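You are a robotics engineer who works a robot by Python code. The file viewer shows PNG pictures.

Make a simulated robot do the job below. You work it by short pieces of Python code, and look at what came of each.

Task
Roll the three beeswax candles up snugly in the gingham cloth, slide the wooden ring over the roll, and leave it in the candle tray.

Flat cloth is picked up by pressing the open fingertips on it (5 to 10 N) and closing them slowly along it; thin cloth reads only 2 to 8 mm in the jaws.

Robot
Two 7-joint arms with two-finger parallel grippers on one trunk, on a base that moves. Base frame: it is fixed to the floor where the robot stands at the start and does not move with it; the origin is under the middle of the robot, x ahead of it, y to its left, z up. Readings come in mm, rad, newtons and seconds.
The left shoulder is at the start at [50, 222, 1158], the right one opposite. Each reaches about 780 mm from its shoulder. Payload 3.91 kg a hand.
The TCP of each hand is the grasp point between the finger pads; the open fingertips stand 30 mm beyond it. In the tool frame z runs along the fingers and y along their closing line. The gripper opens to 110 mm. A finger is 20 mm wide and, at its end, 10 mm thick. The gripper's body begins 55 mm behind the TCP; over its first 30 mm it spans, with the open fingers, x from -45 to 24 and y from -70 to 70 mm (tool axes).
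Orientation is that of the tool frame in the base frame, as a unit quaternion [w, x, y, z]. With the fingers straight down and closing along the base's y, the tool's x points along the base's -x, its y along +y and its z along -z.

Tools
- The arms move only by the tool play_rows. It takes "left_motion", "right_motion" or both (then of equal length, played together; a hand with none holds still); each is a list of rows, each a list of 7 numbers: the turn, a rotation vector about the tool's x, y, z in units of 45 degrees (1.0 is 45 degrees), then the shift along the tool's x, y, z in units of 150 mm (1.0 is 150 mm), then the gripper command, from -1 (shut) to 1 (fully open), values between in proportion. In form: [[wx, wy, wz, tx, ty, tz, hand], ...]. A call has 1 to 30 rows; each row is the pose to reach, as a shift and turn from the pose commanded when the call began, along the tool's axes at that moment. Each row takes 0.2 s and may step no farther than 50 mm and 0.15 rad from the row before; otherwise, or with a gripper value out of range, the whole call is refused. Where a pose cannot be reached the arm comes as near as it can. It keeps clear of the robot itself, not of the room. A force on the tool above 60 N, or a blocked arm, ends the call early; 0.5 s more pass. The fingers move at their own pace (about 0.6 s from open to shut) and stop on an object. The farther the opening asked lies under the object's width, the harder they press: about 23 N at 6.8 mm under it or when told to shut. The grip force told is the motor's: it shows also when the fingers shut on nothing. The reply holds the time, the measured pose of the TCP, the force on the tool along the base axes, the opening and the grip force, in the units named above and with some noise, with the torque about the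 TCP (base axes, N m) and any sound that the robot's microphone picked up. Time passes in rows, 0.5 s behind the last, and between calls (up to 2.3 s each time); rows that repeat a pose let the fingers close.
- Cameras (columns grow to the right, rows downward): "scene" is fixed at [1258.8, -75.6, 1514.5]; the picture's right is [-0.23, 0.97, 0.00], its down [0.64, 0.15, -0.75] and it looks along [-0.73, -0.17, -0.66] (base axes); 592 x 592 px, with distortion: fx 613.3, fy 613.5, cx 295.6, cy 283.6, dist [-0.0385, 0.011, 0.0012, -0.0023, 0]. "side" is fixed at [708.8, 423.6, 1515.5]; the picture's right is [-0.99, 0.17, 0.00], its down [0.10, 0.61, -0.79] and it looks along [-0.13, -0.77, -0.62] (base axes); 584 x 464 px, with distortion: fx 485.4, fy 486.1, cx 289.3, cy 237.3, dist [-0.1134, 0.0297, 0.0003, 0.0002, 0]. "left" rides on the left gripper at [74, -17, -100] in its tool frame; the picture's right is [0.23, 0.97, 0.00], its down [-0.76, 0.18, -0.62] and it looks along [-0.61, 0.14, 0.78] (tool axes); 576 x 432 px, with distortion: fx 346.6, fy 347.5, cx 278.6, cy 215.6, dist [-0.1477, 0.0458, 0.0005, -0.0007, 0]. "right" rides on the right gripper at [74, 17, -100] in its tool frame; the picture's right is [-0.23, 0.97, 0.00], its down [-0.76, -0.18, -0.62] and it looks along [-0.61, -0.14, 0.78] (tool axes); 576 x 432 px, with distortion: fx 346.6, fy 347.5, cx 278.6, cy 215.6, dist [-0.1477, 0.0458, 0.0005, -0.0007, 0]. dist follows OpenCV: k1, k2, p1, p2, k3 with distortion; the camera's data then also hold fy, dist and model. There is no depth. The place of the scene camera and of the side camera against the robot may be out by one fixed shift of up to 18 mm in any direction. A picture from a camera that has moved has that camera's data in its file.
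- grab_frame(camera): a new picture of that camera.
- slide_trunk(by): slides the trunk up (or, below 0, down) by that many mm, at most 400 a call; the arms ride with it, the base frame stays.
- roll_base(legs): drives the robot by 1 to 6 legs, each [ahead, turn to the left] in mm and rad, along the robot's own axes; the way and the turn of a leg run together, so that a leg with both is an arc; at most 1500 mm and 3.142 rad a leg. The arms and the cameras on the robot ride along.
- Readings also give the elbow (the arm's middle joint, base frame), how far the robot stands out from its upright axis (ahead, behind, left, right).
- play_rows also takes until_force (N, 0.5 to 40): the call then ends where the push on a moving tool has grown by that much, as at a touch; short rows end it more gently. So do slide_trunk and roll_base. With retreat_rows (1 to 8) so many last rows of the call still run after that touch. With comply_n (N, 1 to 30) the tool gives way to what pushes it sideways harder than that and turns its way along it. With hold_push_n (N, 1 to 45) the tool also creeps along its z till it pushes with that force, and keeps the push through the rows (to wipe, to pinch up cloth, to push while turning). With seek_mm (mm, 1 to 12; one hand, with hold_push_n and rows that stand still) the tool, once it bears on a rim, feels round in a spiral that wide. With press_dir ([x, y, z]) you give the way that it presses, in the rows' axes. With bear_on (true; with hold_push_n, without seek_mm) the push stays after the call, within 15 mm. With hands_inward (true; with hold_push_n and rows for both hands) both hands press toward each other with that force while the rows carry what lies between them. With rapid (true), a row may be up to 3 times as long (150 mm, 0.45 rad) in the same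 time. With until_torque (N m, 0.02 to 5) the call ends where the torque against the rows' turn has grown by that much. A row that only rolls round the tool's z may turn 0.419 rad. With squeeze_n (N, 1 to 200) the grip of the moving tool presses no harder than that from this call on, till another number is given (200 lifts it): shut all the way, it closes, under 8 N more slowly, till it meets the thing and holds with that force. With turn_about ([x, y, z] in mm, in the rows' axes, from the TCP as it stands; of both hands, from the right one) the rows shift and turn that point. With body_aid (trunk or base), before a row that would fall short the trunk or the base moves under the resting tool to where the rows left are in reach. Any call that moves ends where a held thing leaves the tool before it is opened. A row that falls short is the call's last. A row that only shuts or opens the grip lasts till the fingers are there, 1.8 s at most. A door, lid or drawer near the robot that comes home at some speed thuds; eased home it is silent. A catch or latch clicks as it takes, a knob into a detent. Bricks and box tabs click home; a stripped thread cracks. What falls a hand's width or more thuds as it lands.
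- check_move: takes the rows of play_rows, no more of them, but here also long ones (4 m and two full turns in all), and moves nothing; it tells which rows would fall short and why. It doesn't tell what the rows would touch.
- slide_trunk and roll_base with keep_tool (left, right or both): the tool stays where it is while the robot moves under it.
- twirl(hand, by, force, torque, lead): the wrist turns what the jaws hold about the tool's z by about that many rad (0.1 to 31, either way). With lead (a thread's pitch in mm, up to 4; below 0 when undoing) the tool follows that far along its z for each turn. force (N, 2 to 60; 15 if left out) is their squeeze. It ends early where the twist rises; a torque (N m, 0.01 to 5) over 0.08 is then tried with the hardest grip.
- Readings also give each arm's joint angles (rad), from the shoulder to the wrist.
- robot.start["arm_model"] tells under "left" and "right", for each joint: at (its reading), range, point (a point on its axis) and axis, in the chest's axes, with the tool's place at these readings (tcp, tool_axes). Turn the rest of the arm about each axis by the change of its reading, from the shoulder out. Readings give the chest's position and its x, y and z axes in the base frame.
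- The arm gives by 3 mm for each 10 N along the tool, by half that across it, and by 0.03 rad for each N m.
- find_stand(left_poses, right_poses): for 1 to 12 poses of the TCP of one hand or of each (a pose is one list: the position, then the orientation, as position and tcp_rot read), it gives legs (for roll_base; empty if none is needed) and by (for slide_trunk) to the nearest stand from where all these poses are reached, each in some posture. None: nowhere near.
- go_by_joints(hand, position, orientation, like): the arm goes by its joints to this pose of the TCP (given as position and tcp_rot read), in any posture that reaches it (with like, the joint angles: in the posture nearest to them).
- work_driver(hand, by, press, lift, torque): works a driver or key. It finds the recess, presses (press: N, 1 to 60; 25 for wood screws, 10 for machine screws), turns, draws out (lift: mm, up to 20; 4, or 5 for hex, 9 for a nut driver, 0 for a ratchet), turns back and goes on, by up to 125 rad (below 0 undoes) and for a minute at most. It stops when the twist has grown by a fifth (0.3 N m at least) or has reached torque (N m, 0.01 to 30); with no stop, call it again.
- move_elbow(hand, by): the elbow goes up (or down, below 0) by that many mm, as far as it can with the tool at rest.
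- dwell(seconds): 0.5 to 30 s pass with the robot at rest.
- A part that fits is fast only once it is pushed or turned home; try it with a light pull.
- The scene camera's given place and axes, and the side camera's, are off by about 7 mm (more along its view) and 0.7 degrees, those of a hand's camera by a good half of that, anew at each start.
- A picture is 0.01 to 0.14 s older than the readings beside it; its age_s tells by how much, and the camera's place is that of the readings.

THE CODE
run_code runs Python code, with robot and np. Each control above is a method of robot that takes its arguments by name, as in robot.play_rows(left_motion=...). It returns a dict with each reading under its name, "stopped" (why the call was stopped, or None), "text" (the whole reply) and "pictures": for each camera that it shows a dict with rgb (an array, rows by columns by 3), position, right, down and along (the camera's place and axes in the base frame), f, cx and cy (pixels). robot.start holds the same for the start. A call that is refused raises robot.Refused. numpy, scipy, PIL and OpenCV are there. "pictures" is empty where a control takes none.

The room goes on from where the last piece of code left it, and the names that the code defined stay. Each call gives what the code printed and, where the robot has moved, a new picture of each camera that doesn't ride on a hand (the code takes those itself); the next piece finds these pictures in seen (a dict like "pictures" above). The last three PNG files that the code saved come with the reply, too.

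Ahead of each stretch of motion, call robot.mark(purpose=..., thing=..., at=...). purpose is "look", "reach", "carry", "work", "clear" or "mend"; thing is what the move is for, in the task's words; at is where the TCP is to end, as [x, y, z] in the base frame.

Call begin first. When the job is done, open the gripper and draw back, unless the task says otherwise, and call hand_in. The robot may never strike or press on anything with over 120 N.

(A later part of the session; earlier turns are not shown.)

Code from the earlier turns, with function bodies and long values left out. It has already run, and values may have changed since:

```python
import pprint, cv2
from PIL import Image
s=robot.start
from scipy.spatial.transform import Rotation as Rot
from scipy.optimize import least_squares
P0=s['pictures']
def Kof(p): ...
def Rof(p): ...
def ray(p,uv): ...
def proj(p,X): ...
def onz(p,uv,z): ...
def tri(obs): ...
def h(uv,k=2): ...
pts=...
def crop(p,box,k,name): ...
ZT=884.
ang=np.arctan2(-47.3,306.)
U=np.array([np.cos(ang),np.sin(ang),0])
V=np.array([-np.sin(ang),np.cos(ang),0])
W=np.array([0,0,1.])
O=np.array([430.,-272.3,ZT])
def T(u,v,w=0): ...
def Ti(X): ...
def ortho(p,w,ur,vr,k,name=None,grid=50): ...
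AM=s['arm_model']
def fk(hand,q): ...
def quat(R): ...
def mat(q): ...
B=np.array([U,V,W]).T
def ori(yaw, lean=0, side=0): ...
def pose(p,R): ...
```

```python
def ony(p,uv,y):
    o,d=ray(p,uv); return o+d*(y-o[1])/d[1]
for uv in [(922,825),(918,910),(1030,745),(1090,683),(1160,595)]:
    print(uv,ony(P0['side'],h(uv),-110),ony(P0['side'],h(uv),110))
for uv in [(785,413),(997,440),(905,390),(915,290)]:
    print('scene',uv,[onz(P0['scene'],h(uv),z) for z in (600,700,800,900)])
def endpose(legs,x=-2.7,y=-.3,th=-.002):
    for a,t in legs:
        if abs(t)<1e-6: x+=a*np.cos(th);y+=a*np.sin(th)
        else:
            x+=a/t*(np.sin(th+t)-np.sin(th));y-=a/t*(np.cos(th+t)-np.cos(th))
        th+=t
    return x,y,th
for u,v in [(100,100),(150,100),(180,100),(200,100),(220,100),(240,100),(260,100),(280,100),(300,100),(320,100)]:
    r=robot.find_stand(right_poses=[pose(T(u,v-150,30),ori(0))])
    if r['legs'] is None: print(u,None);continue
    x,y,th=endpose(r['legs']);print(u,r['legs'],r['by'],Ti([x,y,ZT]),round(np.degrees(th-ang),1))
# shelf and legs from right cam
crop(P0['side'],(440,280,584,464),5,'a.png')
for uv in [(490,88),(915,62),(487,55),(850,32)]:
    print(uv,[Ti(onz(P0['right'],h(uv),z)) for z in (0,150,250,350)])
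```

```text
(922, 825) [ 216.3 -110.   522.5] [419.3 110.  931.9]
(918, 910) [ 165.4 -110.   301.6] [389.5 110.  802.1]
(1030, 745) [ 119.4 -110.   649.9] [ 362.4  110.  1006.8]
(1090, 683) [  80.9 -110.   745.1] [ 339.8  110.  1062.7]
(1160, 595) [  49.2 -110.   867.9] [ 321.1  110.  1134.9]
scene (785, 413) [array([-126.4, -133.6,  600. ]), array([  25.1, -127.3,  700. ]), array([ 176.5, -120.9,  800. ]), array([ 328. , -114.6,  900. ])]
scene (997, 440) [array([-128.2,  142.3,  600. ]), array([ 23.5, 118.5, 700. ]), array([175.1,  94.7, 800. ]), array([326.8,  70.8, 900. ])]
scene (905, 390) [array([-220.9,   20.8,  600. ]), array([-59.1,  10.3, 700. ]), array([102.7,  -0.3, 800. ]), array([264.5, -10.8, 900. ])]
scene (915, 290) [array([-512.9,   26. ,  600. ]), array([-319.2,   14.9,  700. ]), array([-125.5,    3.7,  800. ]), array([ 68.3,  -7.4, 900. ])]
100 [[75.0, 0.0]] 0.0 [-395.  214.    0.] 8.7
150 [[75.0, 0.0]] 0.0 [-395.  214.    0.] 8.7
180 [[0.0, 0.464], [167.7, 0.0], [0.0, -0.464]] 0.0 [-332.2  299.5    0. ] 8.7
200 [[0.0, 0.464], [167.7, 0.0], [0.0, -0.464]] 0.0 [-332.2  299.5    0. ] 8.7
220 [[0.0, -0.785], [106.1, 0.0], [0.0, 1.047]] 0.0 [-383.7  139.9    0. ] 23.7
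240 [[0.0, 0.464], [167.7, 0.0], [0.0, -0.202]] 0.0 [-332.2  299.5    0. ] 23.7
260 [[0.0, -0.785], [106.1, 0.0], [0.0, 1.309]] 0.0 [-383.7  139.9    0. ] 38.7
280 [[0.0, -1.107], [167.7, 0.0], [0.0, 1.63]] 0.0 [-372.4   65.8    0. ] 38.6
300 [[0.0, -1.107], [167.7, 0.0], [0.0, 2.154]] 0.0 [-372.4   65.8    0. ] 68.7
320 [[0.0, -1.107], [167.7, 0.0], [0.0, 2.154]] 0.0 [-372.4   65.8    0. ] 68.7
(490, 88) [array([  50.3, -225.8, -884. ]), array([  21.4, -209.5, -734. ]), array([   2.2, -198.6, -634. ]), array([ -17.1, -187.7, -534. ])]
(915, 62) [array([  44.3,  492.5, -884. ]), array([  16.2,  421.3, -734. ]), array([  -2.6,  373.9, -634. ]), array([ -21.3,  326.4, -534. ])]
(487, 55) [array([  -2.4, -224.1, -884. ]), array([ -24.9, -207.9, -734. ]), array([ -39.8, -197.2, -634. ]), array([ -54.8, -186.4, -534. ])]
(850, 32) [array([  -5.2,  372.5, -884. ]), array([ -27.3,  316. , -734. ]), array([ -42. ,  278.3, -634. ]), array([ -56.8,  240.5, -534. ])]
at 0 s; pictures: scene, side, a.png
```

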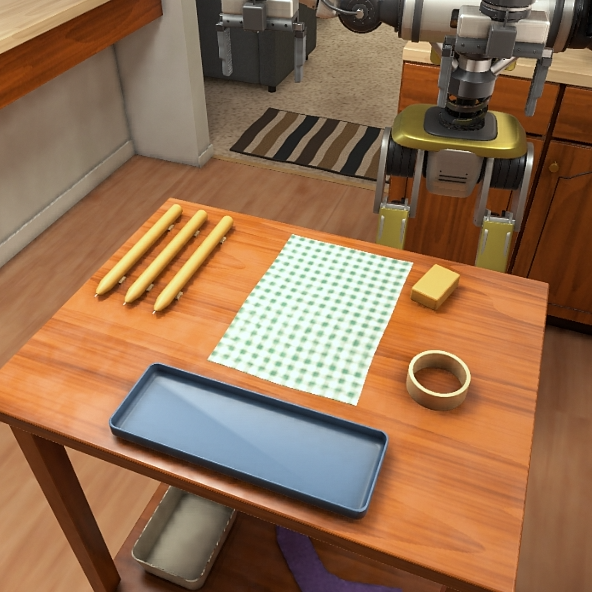

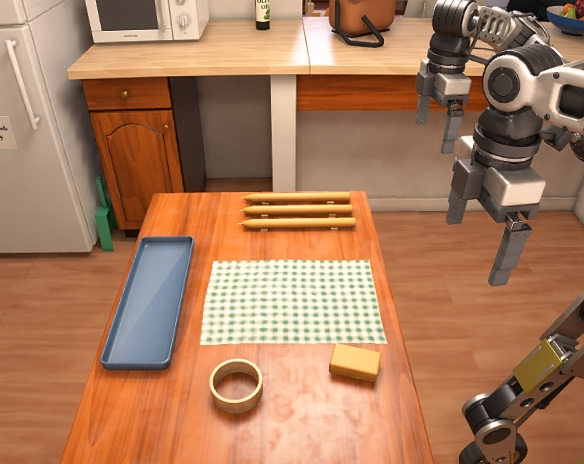

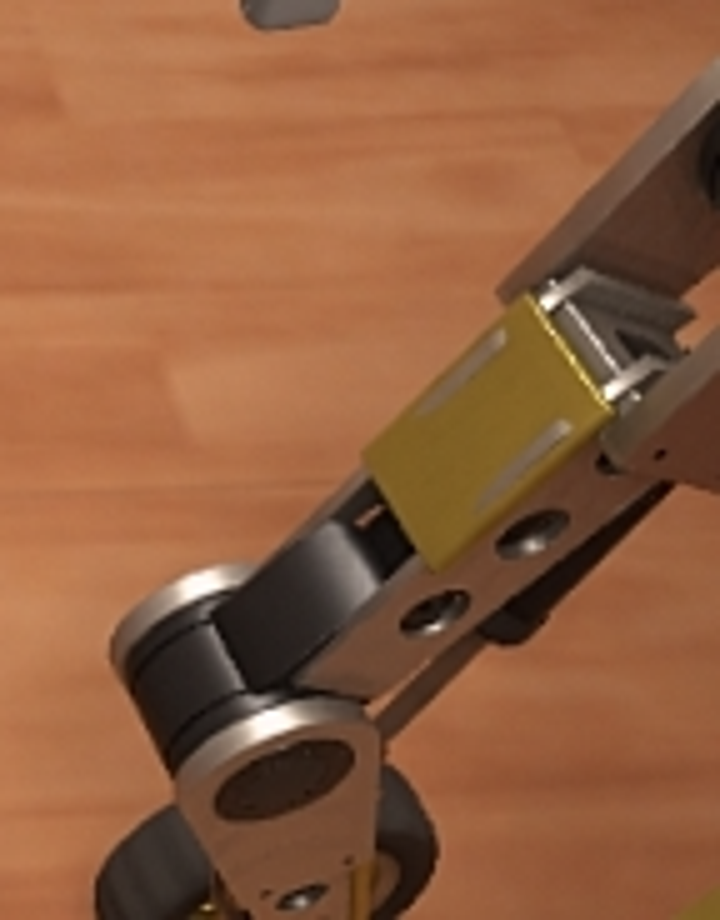

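```python
print('cabinet',Ti(onz(P0['scene'],h((1140,655)),0)),Ti(onz(P0['scene'],h((780,385)),0)))
def ik(hand,p,R,q0,reg=0.0):
    lo,hi=np.array(AM[hand]['range']).T
    def f(q):
        pp,RR,_=fk(hand,q)
        return np.r_[(pp-p),200*Rot.from_matrix(RR@R.T).as_rotvec(),reg*(q-q0)]
    r=least_squares(f,np.clip(q0,lo+.03,hi-.03),bounds=(lo+.02,hi-.02),max_nfev=60)
    return r.x,np.linalg.norm(r.fun[:6])
# analytic scan over the elbow circle
def geom(hand):
    m=AM[hand];P=np.array(m['point']);return P[1],np.linalg.norm(P[3]-P[1]),np.linalg.norm(P[5]-P[3]),np.linalg.norm(np.array(m['tcp'])-P[5])
for hd in('left','right'):print(geom(hd))
def chestpose(pt,Rt,base):  # base=(u,v,zchest), heading along u
    return Ti(pt)-np.array([base[0],base[1],base[2]-ZT]),B.T@Rt
rng=np.random.default_rng(0)
def feas(hand,pt,Rt,base,n=5):
    p,R=chestpose(pt,Rt,base);best=None
    S,l1,l2,l3=geom(hand)
    d=np.linalg.norm(p-R[:,2]*l3-S)
    if d>l1+l2: return None,d
    lo,hi=np.array(AM[hand]['range']).T
    for i in range(n):
        q0=np.array([0.8,1.0,-.3,1.2,-.8,1.0,2.0])+rng.normal(size=7)*.6*(i>0)
        q,e=ik(hand,p,R,q0)
        if e<1: return q,d
    return None,d
import time;t0=time.time()
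np.set_printoptions(precision=2)
for base in[(-290,105,1200)]:
  for u in (60,120,200):
    for lean in(-60,-30,0,30,45,60):
        R=ori(-90,lean);q,d=feas('right',T(u,40,28)-R[:,2]*15,R,base,4)
        print(base,u,lean,round(d),q, None if q is None else fk('right',q)[2][3].round())
print(time.time()-t0)
```

```text
cabinet [-966.5  652.9 -884. ] [-1569.6  -164.6  -884. ]
(array([ 50. , 222.2,   0. ]), np.float64(298.23522595427926), np.float64(288.72000277085067), np.float64(190.00013157890183))
(array([  50. , -222.2,    0. ]), np.float64(298.3335549347408), np.float64(288.7266354183486), np.float64(190.00044736789437))
(-290, 105, 1200) 60 -60 272 [ 0.37  0.49 -1.38  2.31 -0.58 -1.68 -0.28] [ 151. -345. -252.]
(-290, 105, 1200) 60 -30 276 [ 0.71  0.46 -1.25  2.3  -2.81  1.9   2.95] [ 234. -338. -205.]
(-290, 105, 1200) 60 0 349 [ 0.93  0.45 -1.17  2.01 -2.07  1.87  2.94] [ 277. -334. -158.]
(-290, 105, 1200) 60 30 446 [ 1.17  0.39 -1.39  1.55 -1.46  1.8   2.76] [ 312. -317. -107.]
(-290, 105, 1200) 60 45 493 [ 1.22  0.3  -1.5   1.28 -1.22  1.87  2.62] [ 323. -292.  -99.]
(-290, 105, 1200) 60 60 536 [ 1.31  0.17 -1.8   0.98 -0.87  1.93  2.42] [ 336. -253.  -80.]
(-290, 105, 1200) 120 -60 304 [ 0.26  0.4  -1.07  2.19 -0.51 -1.47 -0.48] [ 132. -322. -269.]
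(-290, 105, 1200) 120 -30 321 [ 0.82  0.47 -1.22  2.12 -2.69  1.76  2.89] [ 256. -340. -181.]
(-290, 105, 1200) 120 0 401 [ 1.11  0.44 -1.29  1.77 -1.97  1.72  2.82] [ 302. -330. -118.]
(-290, 105, 1200) 120 30 501 [ 1.26  0.28 -1.44  1.23 -1.44  1.81  2.55] [ 328. -286.  -87.]
(-290, 105, 1200) 120 45 548 [ 1.33  0.14 -1.65  0.87 -1.15  1.91  2.36] [ 339. -243.  -73.]
(-290, 105, 1200) 120 60 590 None None
(-290, 105, 1200) 200 -60 358 [ 0.24  0.21 -0.77  1.97 -0.43 -1.25 -0.74] [ 133. -269. -283.]
(-290, 105, 1200) 200 -30 388 [ 1.05  0.46 -1.33  1.83 -2.52  1.53  2.85] [ 291. -336. -133.]
(-290, 105, 1200) 200 0 475 [ 1.29  0.34 -1.43  1.4  -1.84  1.57  2.61] [ 327. -303.  -76.]
(-290, 105, 1200) 200 30 576 [ 1.35 -0.01 -1.51  0.54 -1.46  1.86  2.15] [ 341. -198.  -63.]
(-290, 105, 1200) 200 45 622 None None
(-290, 105, 1200) 200 60 664 None None
0.7973263263702393
at 0 s; pictures: none, as the robot has not moved
```

```python
def allsol(hand,pt,Rt,base):
    # sweep of the elbow: best margin to the joint limits
    p,R=chestpose(pt,Rt,base);S,l1,l2,l3=geom(hand)
    d=np.linalg.norm(p-R[:,2]*l3-S)
    if d>l1+l2-2: return None,d,0
    lo,hi=np.array(AM[hand]['range']).T;best=(None,-1)
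    for q0 in ([.2,.3,-.6,1.8,-.5,-1,0],[.8,1,-.3,1.5,-1,1.3,-1],[1,.5,-1.2,1.8,-2,1.5,0],[.3,1.4,.2,1.8,-1,1.5,-2],[1,.5,-1.2,1.8,-2,1.5,2.5],[1.6,.6,-1.6,1.8,-1,1.5,-1]):
        q,e=ik(hand,p,R,np.array(q0,float))
        if e<1:
            m=min((q-lo).min(),(hi-q).min())
            if m>best[1]:best=(q,m)
    return best[0],d,best[1]
for base in[(-255,110,1158),(-255,110,1220)]:
  print(base)
  for nm,u,v,w,yaw,lean,side in [('pick1',140,-112,30,180,0,0),('pick3',140,-214,30,180,0,0),('place',115,100,30,90,0,0),('pinch',15,25,30,90,0,-10),
      ('s',120,35,40,90,-35,-20),('s',120,35,40,90,0,-20),('s',120,35,40,90,30,-20),('s',120,35,40,90,45,-20),('s',120,35,40,90,60,-20),('tray',400,60,50,90,-25,-20),('tray',400,60,50,90,-10,-20)]:
        R=ori(yaw,lean,side);q,d,m=allsol('right',T(u,v,w),R,base)
        print(nm,u,lean,round(d),q,round(m,2), None if q is None else fk('right',q)[2][3].round())
```

```text
(-255, 110, 1158)
pick1 140 0 349 [ 1.61  0.96 -1.81  2.   -1.63  1.38 -2.1 ] 0.51 [ 236. -456.    3.]
pick3 140 0 364 [ 1.71  1.22 -1.92  1.94 -1.61  1.35 -2.42] 0.57 [ 171. -495.   10.]
place 115 0 388 [ 1.66  0.29 -1.84  1.84 -1.55  1.31 -0.03] 0.68 [ 340. -288.   20.]
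pinch 15 0 250 [ 1.06  0.71 -1.32  2.4  -1.9   1.61  0.03] 0.11 [ 261. -401. -111.]
s 120 -35 253 [ 0.02 -0.14 -0.3   2.39  0.07 -1.78  1.76] 0.13 [  74. -176. -294.]
s 120 0 340 [ 0.98  0.67 -1.08  2.04 -1.82  1.52 -0.35] 0.47 [ 258. -394. -128.]
s 120 30 430 [ 1.45  0.61 -1.66  1.64 -1.05  1.39 -0.54] 0.62 [ 304. -375.  -33.]
s 120 45 471 [ 1.4   0.52 -1.67  1.41 -0.86  1.56 -0.6 ] 0.44 [ 315. -352.  -47.]
s 120 60 508 [ 1.34  0.42 -1.69  1.19 -0.7   1.76 -0.62] 0.25 [ 322. -325.  -65.]
tray 400 -25 544 [ 1.44  0.25 -1.53  0.91 -1.65  0.95 -1.  ] 0.65 [ 341. -276.  -38.]
tray 400 -10 586 None 0 None
(-255, 110, 1220)
pick1 140 0 364 [ 1.26  0.95 -1.59  1.94 -1.84  1.39 -2.12] 0.57 [ 231. -452.  -58.]
pick3 140 0 378 [ 1.56  1.17 -1.95  1.88 -1.7   1.2  -2.41] 0.6 [ 184. -489.   -9.]
place 115 0 401 [ 1.47  0.28 -1.84  1.77 -1.73  1.3  -0.04] 0.68 [ 339. -286.  -35.]
pinch 15 0 271 [ 1.35  0.7  -1.85  2.32 -2.01  1.21  0.11] 0.19 [ 282. -400.  -58.]
s 120 -35 281 [-0.14 -0.12 -0.27  2.28  0.08 -1.52  1.69] 0.23 [  27. -182. -295.]
s 120 0 355 [ 0.92  0.69 -1.21  1.98 -1.92  1.36 -0.41] 0.53 [ 246. -397. -141.]
s 120 30 445 [ 1.32  0.57 -1.68  1.56 -1.15  1.33 -0.62] 0.68 [ 302. -367.  -67.]
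s 120 45 489 [ 1.28  0.47 -1.69  1.31 -0.94  1.52 -0.69] 0.48 [ 312. -339.  -80.]
s 120 60 529 [ 1.24  0.35 -1.73  1.04 -0.76  1.74 -0.75] 0.27 [ 320. -305.  -95.]
tray 400 -25 554 [ 1.36  0.2  -1.62  0.81 -1.59  0.81 -1.06] 0.6 [ 339. -262.  -63.]
tray 400 -10 594 None 0 None
at 0 s; pictures: none, as the robot has not moved
```

```python
from scipy.spatial.transform import Slerp
from scipy.ndimage import uniform_filter1d
ST={'last':s,'cmd':{}, 'g':{'left':110.,'right':110.}}
def meas(hand,r=None):
    r=r or ST['last'];return np.array(r[hand+'_position'],float),mat(r[hand+'_tcp_rot'])
def show(r):
    print('t',r['clock'],'stopped:',r['stopped'])
    for hd in('left','right'):
        if hd+'_position' not in r: continue
        p,R=meas(hd,r)
        print(hd,'uvw',Ti(p),'tip',Ti(p+30*R[:,2]),'z',B.T@R[:,2],'x',B.T@R[:,0],'F',B.T@np.array(r[hd+'_ft_force']),'Tq',B.T@np.array(r[hd+'_torque']),'w',r[hd+'_width'],'gf',r[hd+'_grasp_force'],'q',r[hd+'_joint angles'])
    known=('stopped','text','pictures','clock','stands out','chest axes','trunk travel left (down, up)','robot x, y, heading')
    print({k:v for k,v in r.items() if k not in known and not k.startswith(('left_','right_'))})
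def plan(ways,v=40.,w=.12,sm=2.0,hold=0,start=None):
    # ways: {hand:[(p,R,g[,rows]),...]} same count; returns absolute poses per row
    hands=list(ways);n=len(ways[hands[0]]);K={}
    for hd in hands:
        p,R=(start or {}).get(hd) or meas(hd);K[hd]=[(p,R,ST['g'][hd])]+[tuple(x[:3]) for x in ways[hd]]
    dur=[]
    for i in range(n):
        d=0
        for hd in hands:
            a,b=K[hd][i],K[hd][i+1]
            d=max(d,np.linalg.norm(b[0]-a[0])/v,Rot.from_matrix(b[1]@a[1].T).magnitude()/w)
            if len(ways[hd][i])>3:d=max(d,ways[hd][i][3])
        dur.append(max(d,1e-3))
    N=int(np.ceil(sum(dur)+sm-1e-6));tk=np.r_[0,np.cumsum(dur)];tk=tk*(N-sm)/tk[-1]
    out={}
    for hd in hands:
        P=np.array([k[0] for k in K[hd]]);G=[k[2] for k in K[hd]];sl=Slerp(tk,Rot.from_matrix([k[1] for k in K[hd]]));L=[]
        for j in range(1,N+1):
            ts=np.clip(j-np.linspace(0,sm,9),0,tk[-1])
            L.append((np.array([np.interp(ts,tk,P[:,c]).mean() for c in range(3)]),sl(ts).mean().as_matrix(),float(np.interp(ts,tk,G).mean())))
        out[hd]=L+[L[-1]]*hold
    return out
def torows(L,p0,R0):
    return [[*map(float,Rot.from_matrix(R0.T@R).as_rotvec()/(np.pi/4)),*map(float,R0.T@(p-p0)/150),float(np.clip(g/55-1,-1,1))] for p,R,g in L]
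def rowsof(pl,start=None):
    return {hd+'_motion':torows(L,*((start or {}).get(hd) or meas(hd))) for hd,L in pl.items()}
def check(pl,start=None):
    r=robot.check_move(**rowsof(pl,start));print(len(next(iter(pl.values()))),'rows:',r['text']);return r
def play(pl,start=None,quiet=False,**kw):
    r=robot.play_rows(**rowsof(pl,start),**kw);ST['last']={**ST['last'],**r}
    for hd,L in pl.items(): ST['g'][hd]=L[-1][2];ST['cmd'][hd]=L[-1][:2]
    if not quiet: show(r)
    return r
def grab(c,name=None,k=2):
    p=robot.grab_frame(camera=c)['pictures'][c]
    if name:
        im=Image.fromarray(p['rgb']);im.resize((im.width*k,im.height*k),Image.BICUBIC).save(name)
    return p
goal=T(-280,112)
def f(x):
    e=endpose([[45,x[0]],[x[1],0],[45,x[2]]]);return [e[0]-goal[0],e[1]-goal[1],100*(e[2]-ang)]
x=least_squares(f,[-.6,120,.5]).x;legs=[[45,float(x[0])],[float(x[1]),0],[45,float(x[2])]];print(legs)
robot.mark(purpose='reach',thing='beeswax candles',at=[float(a) for a in T(25,-240,245)])
r=robot.roll_base(legs=legs);ST['last']=r;print(r['text']);show(r)
print(Ti([*r['robot x, y, heading'][:2],ZT]),np.degrees(r['robot x, y, heading'][2]-ang))
pr=grab('right','a.png');pl_=grab('left','b.png')
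```

```text
[[45, -0.7350948657062735], [124.29760425791179, 0], [45, 0.5837334616075633]]
clock: 7.9
left_position: [514.1, -286.5, 1154.8]
left_tcp_rot: [0.0, 0.22, 0.976, 0.0]
left_ft_force: [0.6, 0.2, -0.6]
left_torque: [-0.03, -0.02, 0.01]
left_width: 110.2
left_grasp_force: 0.0
left_joint angles: [2.328, 0.18, -1.929, 1.492, -0.813, 1.484, -2.0]
left_elbow: [503.3, 4.5, 1357.3]
right_position: [271.7, -559.6, 1129.7]
right_tcp_rot: [-0.001, 0.223, 0.975, -0.001]
right_ft_force: [-0.1, 0.3, -0.6]
right_torque: [0.0, -0.03, -0.02]
right_width: 109.9
right_grasp_force: 0.0
right_joint angles: [-0.108, 1.82, 0.569, 2.091, -1.117, 1.824, -2.477]
right_elbow: [-1.9, -600.0, 1242.9]
trunk travel left (down, up): [-400.0, 82.0]
robot x, y, heading: [148.3, -111.6, -0.448]
stands out: [449.0, 293.0, 322.0, 577.0]
chest position: [149.9, -111.4, 1158.7]
chest axes: [[0.9013, -0.4333, 0.0], [0.4333, 0.9013, 0.0], [0.0, 0.0, 1.0]]
stops so far: 1
stopped in leg 3: the robot was blocked (the scanner: something stands in the base's way); the commanded pose is now the measured one
t 7.9 stopped: stopped in leg 3: the robot was blocked (the scanner: something stands in the base's way); the commanded pose is now the measured one
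left uvw [ 85.28  -1.19 270.8 ] tip [ 85.28  -1.19 240.8 ] z [ 0.  0. -1.] x [-0.96  0.29  0.  ] F [ 0.56  0.29 -0.6 ] Tq [-0.03 -0.02  0.01] w 110.2 gf 0.0 q [2.328, 0.18, -1.929, 1.492, -0.813, 1.484, -2.0]
right uvw [-112.55 -308.11  245.7 ] tip [-112.62 -308.17  215.7 ] z [-0. -0. -1.] x [-0.96  0.29  0.  ] F [-0.14  0.28 -0.6 ] Tq [ 0.   -0.03 -0.02] w 109.9 gf 0.0 q [-0.108, 1.82, 0.569, 2.091, -1.117, 1.824, -2.477]
{'chest position': [149.9, -111.4, 1158.7], 'stops so far': 1, 'stopped in leg 3': "the robot was blocked (the scanner: something stands in the base's way); the commanded pose is now the measured one"}
[-302.94  115.78    0.  ] -16.88154802680447
at 8 s; pictures: scene, side, a.png, b.png
```

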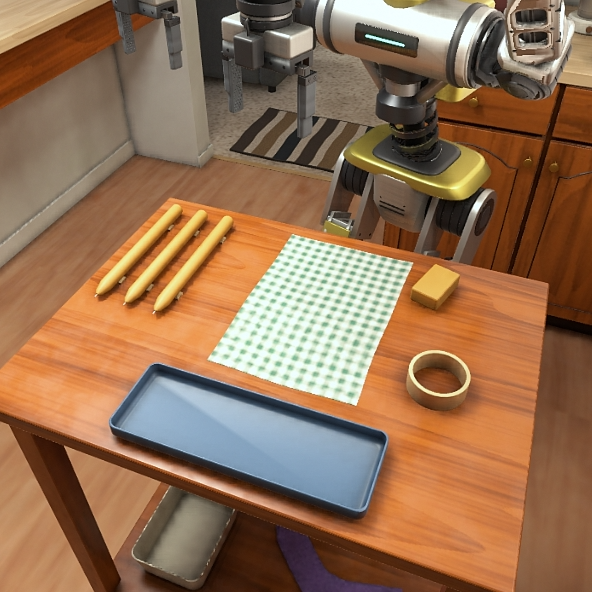

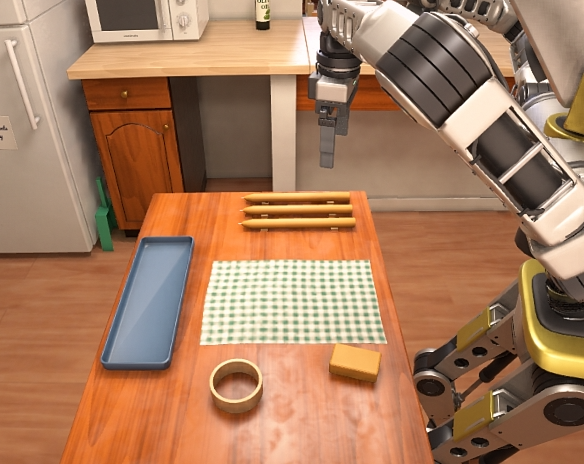

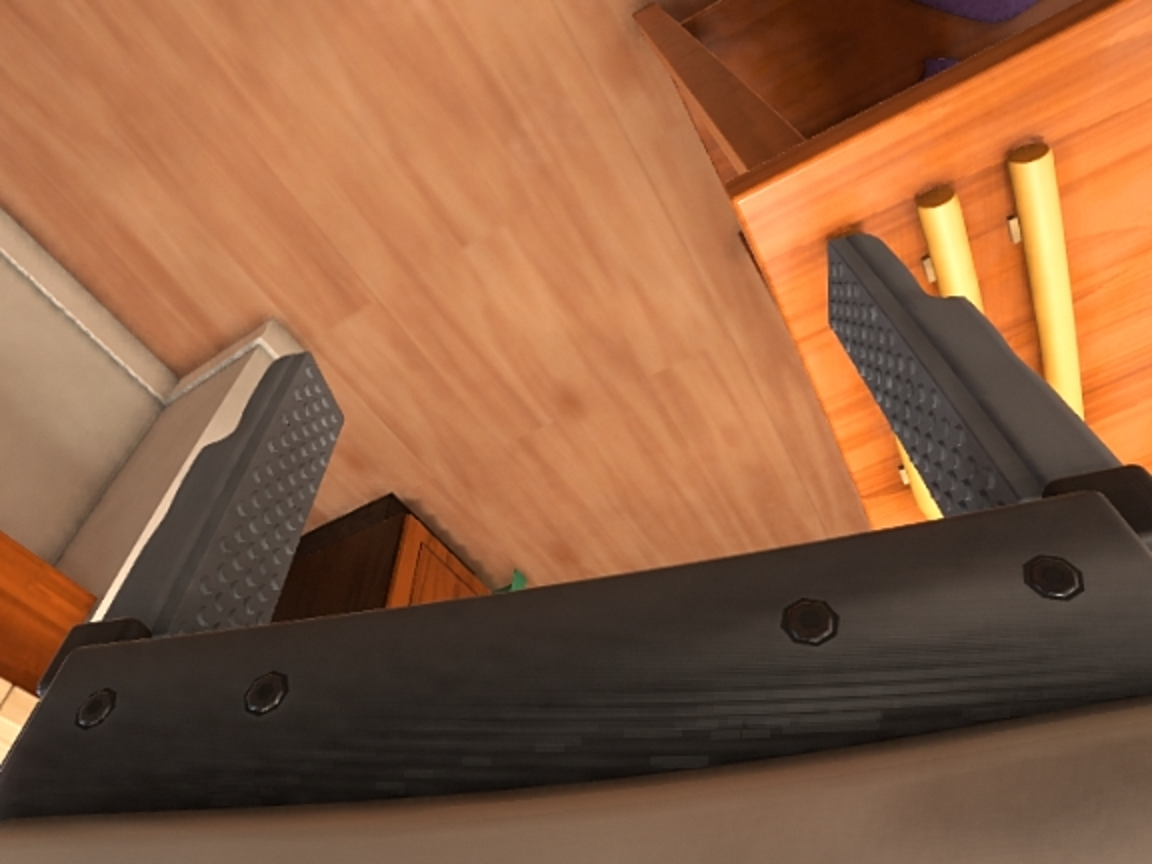

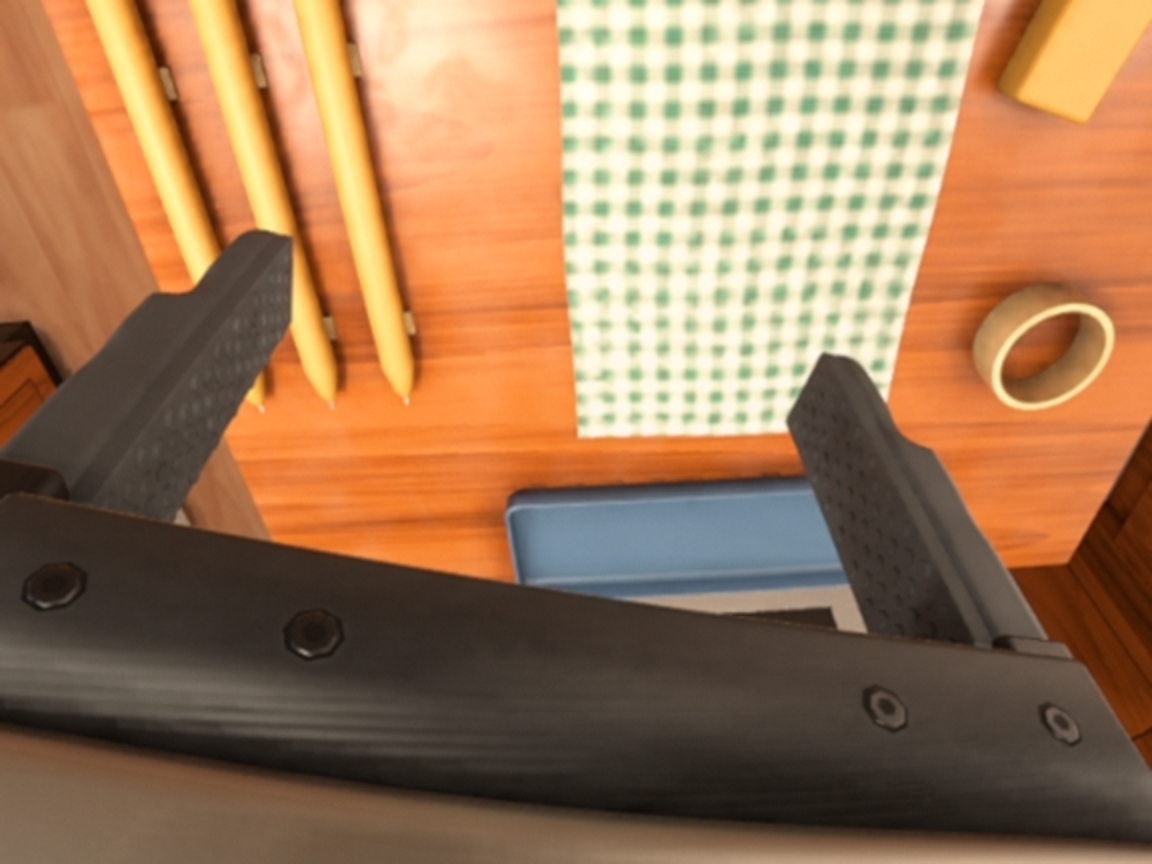

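```python
r=robot.roll_base(legs=[[0,float(ang-ST['last']['robot x, y, heading'][2])]]);ST['last']=r;show(r)
print(Ti([*r['robot x, y, heading'][:2],ZT]),np.degrees(r['robot x, y, heading'][2]-ang))
pr2=grab('right','a.png');pl2=grab('left','b.png')
```

```text
t 9.5 stopped: None
left uvw [103.21 116.53 270.3 ] tip [103.21 116.47 240.3 ] z [ 0. -0. -1.] x [-1. -0. -0.] F [-0.08 -0.11  0.6 ] Tq [ 0.01  0.01 -0.01] w 110.2 gf 0.1 q [2.328, 0.182, -1.929, 1.494, -0.813, 1.484, -2.0]
right uvw [   2.39 -236.71  246.3 ] tip [   2.33 -236.72  216.3 ] z [-0. -0. -1.] x [-1.  0.  0.] F [ 0.05 -0.3   0.2 ] Tq [-0.04 -0.02  0.  ] w 109.9 gf 0.1 q [-0.106, 1.819, 0.567, 2.091, -1.117, 1.826, -2.477]
{'chest position': [150.0, -111.3, 1158.7], 'stops so far': 1}
[-300.64  114.62    0.  ] -0.20847618849751107
at 10 s; pictures: scene, side, a.png, b.png
```

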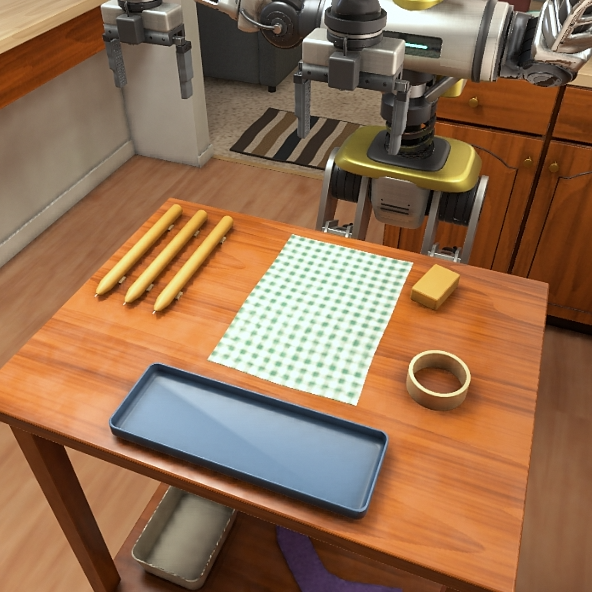

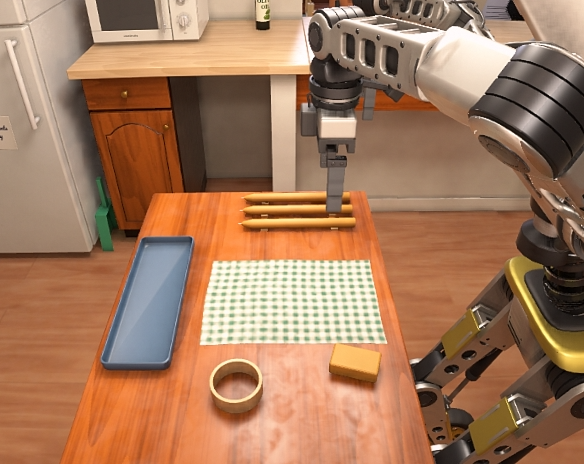

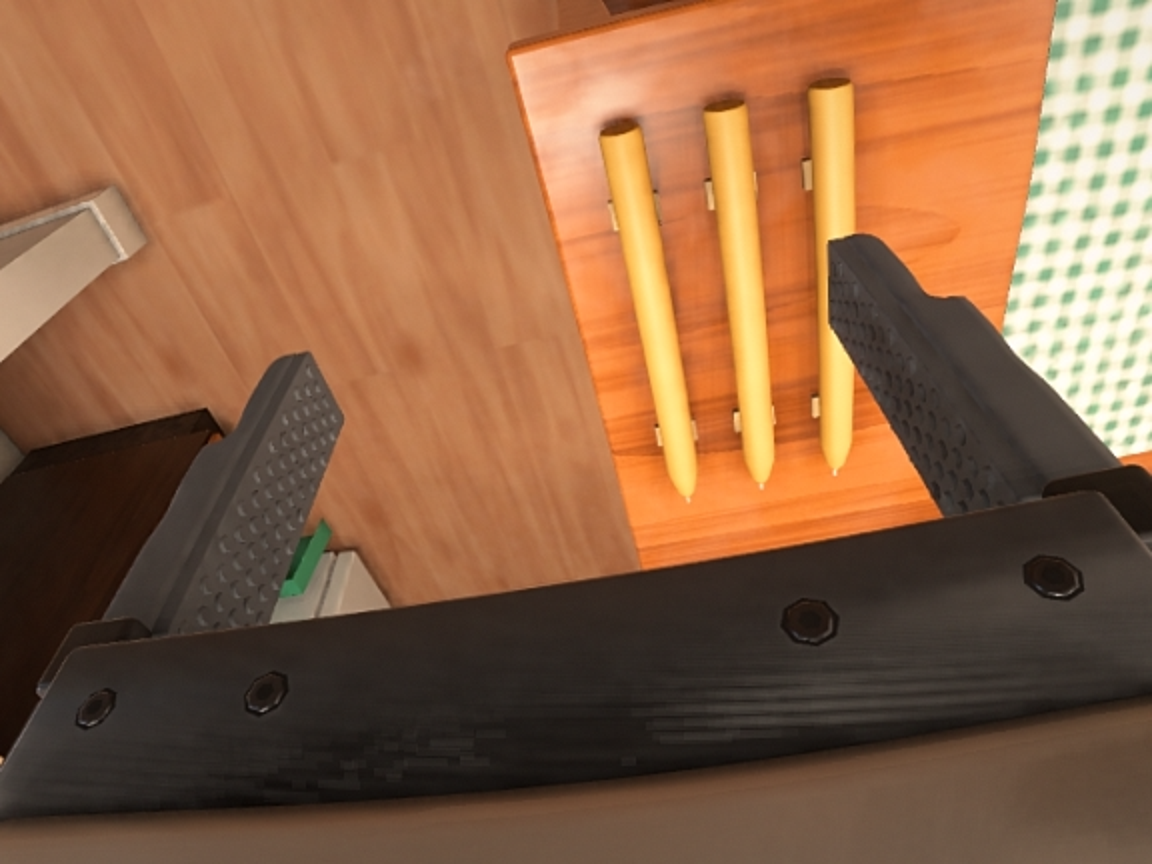

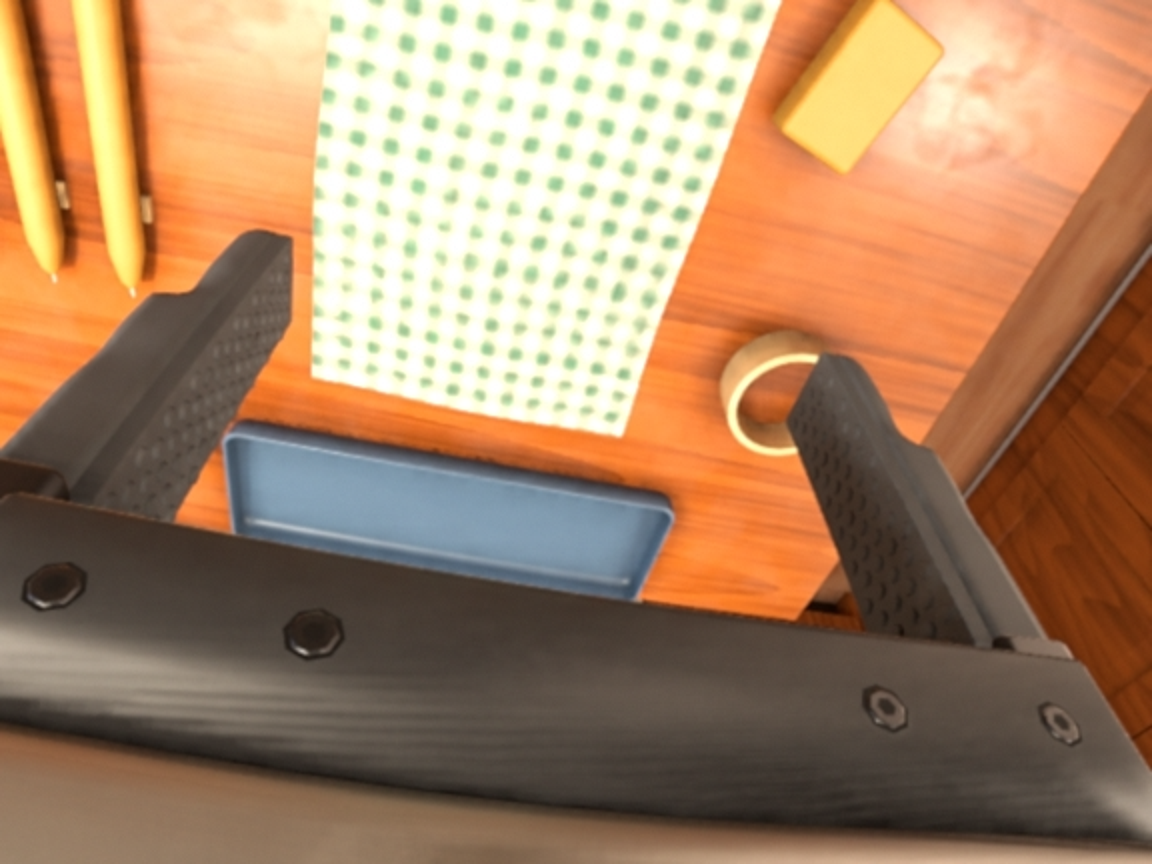

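```python
views={'scene':('scene',P0['scene']),'side':('side',P0['side']),'right':('right',P0['right']),'left':('left',P0['left']),'R1':('right',pr),'R2':('right',pr2),'L1':('left',pl_),'L2':('left',pl2)}
import copy
obs=copy.deepcopy(pts)
for b in('butt1','butt2','butt3'): obs[b].pop('scene')
for vn,d in {'R1':dict(butt3=(935,196),butt2=(1028,152),Tnr=(730,198)),
 'R2':dict(butt1=(829,84),butt2=(725,105),butt3=(620,127),wick1=(835,474),wick2=(762,488),wick3=(689,501),Tnr=(507,53)),
 'L1':dict(D=(579,438),wick1=(407,404),wick2=(333,408),wick3=(262,412),ringtop=(1052,355),blockfl=(1086,123)),
 'L2':dict(D=(311,377),C=(622,436),wick1=(134,295),wick2=(55,280),blockfl=(843,174))}.items():
    for k,uv in d.items(): obs[k][vn]=uv
obs['blockfr']=dict(scene=(824,576),side=(675,686),left=(396,332),L1=(1003,91),L2=(779,122))
cams=['scene','side','left','right']
def corr(p,c):
    R=Rof(p);q=dict(p);q['position']=np.array(p['position'])+R.T@c[:3]
    R2=Rot.from_rotvec(c[3:]).as_matrix()@R;q['right'],q['down'],q['along']=R2;return q
names=list(obs)
X0=np.array([tri([(views[v][1],h(uv)) for v,uv in obs[n].items()])[0] for n in names])
def res(x):
    C=x[:24].reshape(4,6);X=x[24:].reshape(-1,3);r=[]
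    vv={v:corr(p,C[cams.index(c)]) for v,(c,p) in views.items()}
    for n,Xi in zip(names,X):
        for v,uv in obs[n].items(): r+=list((proj(vv[v],Xi)[0]-h(uv))/.7)
    for i in range(4): r+=list(C[i,:3]/(7 if i<2 else 2.5))+list(C[i,3:]/(.009 if i<2 else .005))
    zs=[X[names.index(n),2] for n in 'ABCD'];r+=list((zs-np.mean(zs))/.5)
    zs=[X[names.index(n),2] for n in names if n[:4] in('butt','wick')];r+=list((zs-np.mean(zs))/.5)
    return np.array(r)
sol=least_squares(res,np.r_[np.zeros(24),X0.ravel()],x_scale=np.r_[np.tile([1,1,1,.002,.002,.002],4),np.ones(X0.size)],loss='soft_l1')
CC=dict(zip(cams,sol.x[:24].reshape(4,6)));print(np.std(sol.fun))
for c in cams:print(c,CC[c][:3],np.degrees(CC[c][3:]))
XP=dict(zip(names,sol.x[24:].reshape(-1,3)))
for n in names:print(n,Ti(XP[n]))
def grab(c,name=None,k=2):
    p=corr(robot.grab_frame(camera=c)['pictures'][c],CC[c])
    if name:
        im=Image.fromarray(p['rgb']);im.resize((im.width*k,im.height*k),Image.BICUBIC).save(name)
    return p
ortho(corr(pr2,CC['right']),11,(0,280),(-250,-80),4,'a.png',10 if 0 else 50)
# fingertips as seen by the hand camera, in the tool frame
p=corr(pr2,CC['right']);pt,Rt=meas('right')
for uv,y in [((307,352),-55),((343,417),-55),((829,240),55),((829,322),55)]:
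    o,d=ray(p,h(uv));o=Rt.T@(o-pt);d=Rt.T@d;print(o+d*(y-o[1])/d[1])
```

```text
7.7366200899686595
scene [-4.59  1.11  5.98] [ 0.06 -0.34 -0.59]
side [0.94 4.74 5.97] [-0.38  0.19 -0.29]
left [1.53 3.85 1.93] [-0.22  0.09  0.15]
right [ 0.17  1.27 -0.56] [ 0.15  0.12 -0.51]
A [3.33 1.11 1.5 ]
B [  4.17 212.17   1.35]
C [311.36 210.53   1.75]
D [311.31  -1.17   1.93]
Tnr [ -23.69 -254.2    -2.38]
Tnl [-26.65 422.52  -3.44]
ringtop [243.75 298.76  26.31]
wick1 [ 267.68 -109.81   13.  ]
wick2 [ 267.54 -159.86   13.12]
wick3 [ 268.21 -209.54   13.01]
butt1 [  18.99 -110.91   13.09]
butt2 [  18.89 -159.26   13.22]
butt3 [  18.19 -208.97   13.22]
blockfl [103.9  268.43  22.37]
blockfr [ 89.11 225.23  19.17]
[  7.82 -55.    28.88]
[-11.63 -55.    29.57]
[15.15 55.   14.36]
[-2.58 55.   14.95]
at 10 s; pictures: a.png
```

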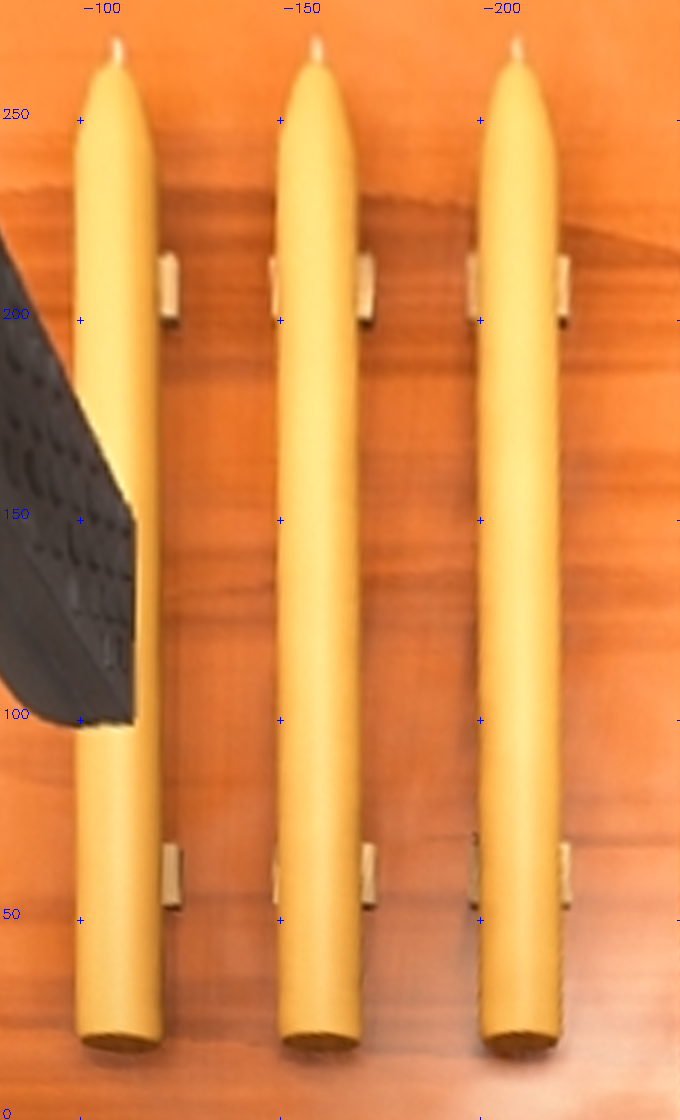

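```python
obs.pop('blockfr');names=list(obs)
X0=np.array([XP[n] for n in names])
sol=least_squares(res,np.r_[np.zeros(24),X0.ravel()],x_scale=np.r_[np.tile([1,1,1,.002,.002,.002],4),np.ones(X0.size)],loss='soft_l1')
CC=dict(zip(cams,sol.x[:24].reshape(4,6)));print(np.std(sol.fun))
XP=dict(zip(names,sol.x[24:].reshape(-1,3)))
for n in names:print(n,Ti(XP[n]))
def mark(purpose,thing,p): robot.mark(purpose=purpose,thing=thing,at=[float(a) for a in p])
Rp=ori(180);Lr=ori(-90,0,8)
pl=plan({'right':[(T(125,-115,110),Rp,40),(T(133,-110.3,75),Rp,40,1.5),(T(133,-110.3,37),Rp,40,3)],
         'left':[(T(35,270,170),ori(-110,0,6),50),(T(25,285,150),ori(-98,0,7),40),(T(20,290,140),Lr,30)]})
r=check(pl)
```

```text
7.9524579335137755
A [3.75 1.91 1.99]
B [  4.05 212.44   1.9 ]
C [310.93 210.94   2.23]
D [311.12  -0.78   2.4 ]
Tnr [ -23.32 -253.64   -1.99]
Tnl [-26.7  422.17  -2.99]
ringtop [243.26 298.66  26.27]
wick1 [ 267.76 -109.12   13.47]
wick2 [ 267.69 -159.09   13.59]
wick3 [ 268.34 -208.81   13.49]
butt1 [  19.25 -110.33   13.54]
butt2 [  19.18 -158.69   13.68]
butt3 [  18.51 -208.38   13.68]
blockfl [103.67 268.46  22.61]
17 rows: every row is in reach
at 10 s; pictures: scene, side
```

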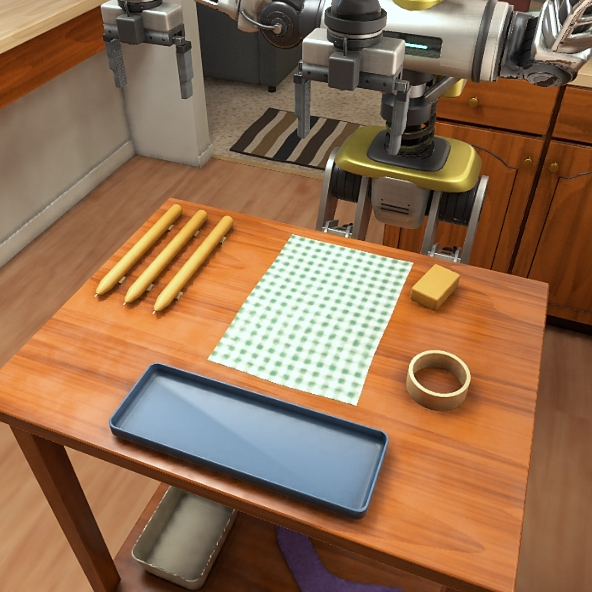

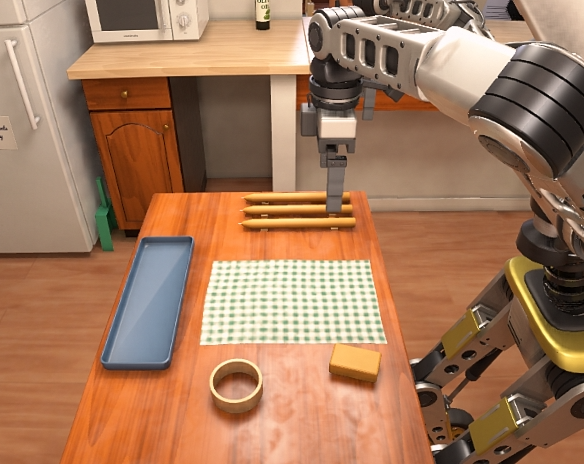

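```python
vv={v:corr(p,CC[c]) for v,(c,p) in views.items()}
for n in names:
    for v in list(obs[n]):
        e=np.linalg.norm(proj(vv[v],XP[n])[0]-h(obs[n][v]))
        if e>2.5: print('drop',n,v,e);obs[n].pop(v)
names=[n for n in names if len(obs[n])>1]
sol=least_squares(res,np.r_[np.zeros(24),np.array([XP[n] for n in names]).ravel()],x_scale=np.r_[np.tile([1,1,1,.002,.002,.002],4),np.ones(3*len(names))],loss='soft_l1')
CC=dict(zip(cams,sol.x[:24].reshape(4,6)));print(np.std(sol.fun))
XP=dict(zip(names,sol.x[24:].reshape(-1,3)))
for n in names:print(n,Ti(XP[n]))
mark('reach','first beeswax candle',T(133,-110.3,37))
r=play(pl)
p=grab('right','a.png')
```

```text
drop butt2 R1 48.458657544486634
drop butt3 R1 47.01432465544565
drop blockfl L2 2.5497415009154145
0.6243677392153683
A [-0.08  0.97  2.93]
B [ -0.29 210.82   2.89]
C [305.93 209.86   3.12]
D [306.28  -1.06   3.31]
Tnr [ -26.96 -254.37   -0.49]
Tnl [-30.6  419.44  -1.61]
ringtop [238.4  297.06  26.99]
wick1 [ 263.23 -109.25   14.23]
wick2 [ 263.24 -159.04   14.34]
wick3 [ 263.93 -208.54   14.21]
butt1 [  15.25 -111.32   14.35]
butt2 [  15.57 -160.35   14.39]
butt3 [  15.14 -210.06   14.39]
blockfl [ 99.34 267.12  23.93]
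t 13.4 stopped: None
left uvw [ 18.85 290.49 141.1 ] tip [ 18.92 286.42 111.38] z [ 0.   -0.14 -0.99] x [ 0.01 -0.99  0.14] F [-0.46 -0.27  0.2 ] Tq [-0.01  0.01  0.02] w 30.8 gf 0.1 q [2.323, 0.939, -2.19, 2.297, -1.182, 1.194, -0.403]
right uvw [ 133.96 -109.22   35.1 ] tip [ 133.95 -109.16    5.1 ] z [-0.  0. -1.] x [-1.  0.  0.] F [ 0.34 -0.25  0.7 ] Tq [-0.01  0.02 -0.03] w 40.2 gf 0.1 q [-1.016, 2.492, 0.635, 1.833, -1.22, 0.944, -2.281]
{"left joints allow a turn about the tool's z of": [2.618, -3.491], "right joints allow a turn about the tool's z of": [5.236, -0.698], 'chest position': [149.9, -111.3, 1158.7], 'stops so far': 1}
at 13 s; pictures: scene, side, a.png
```

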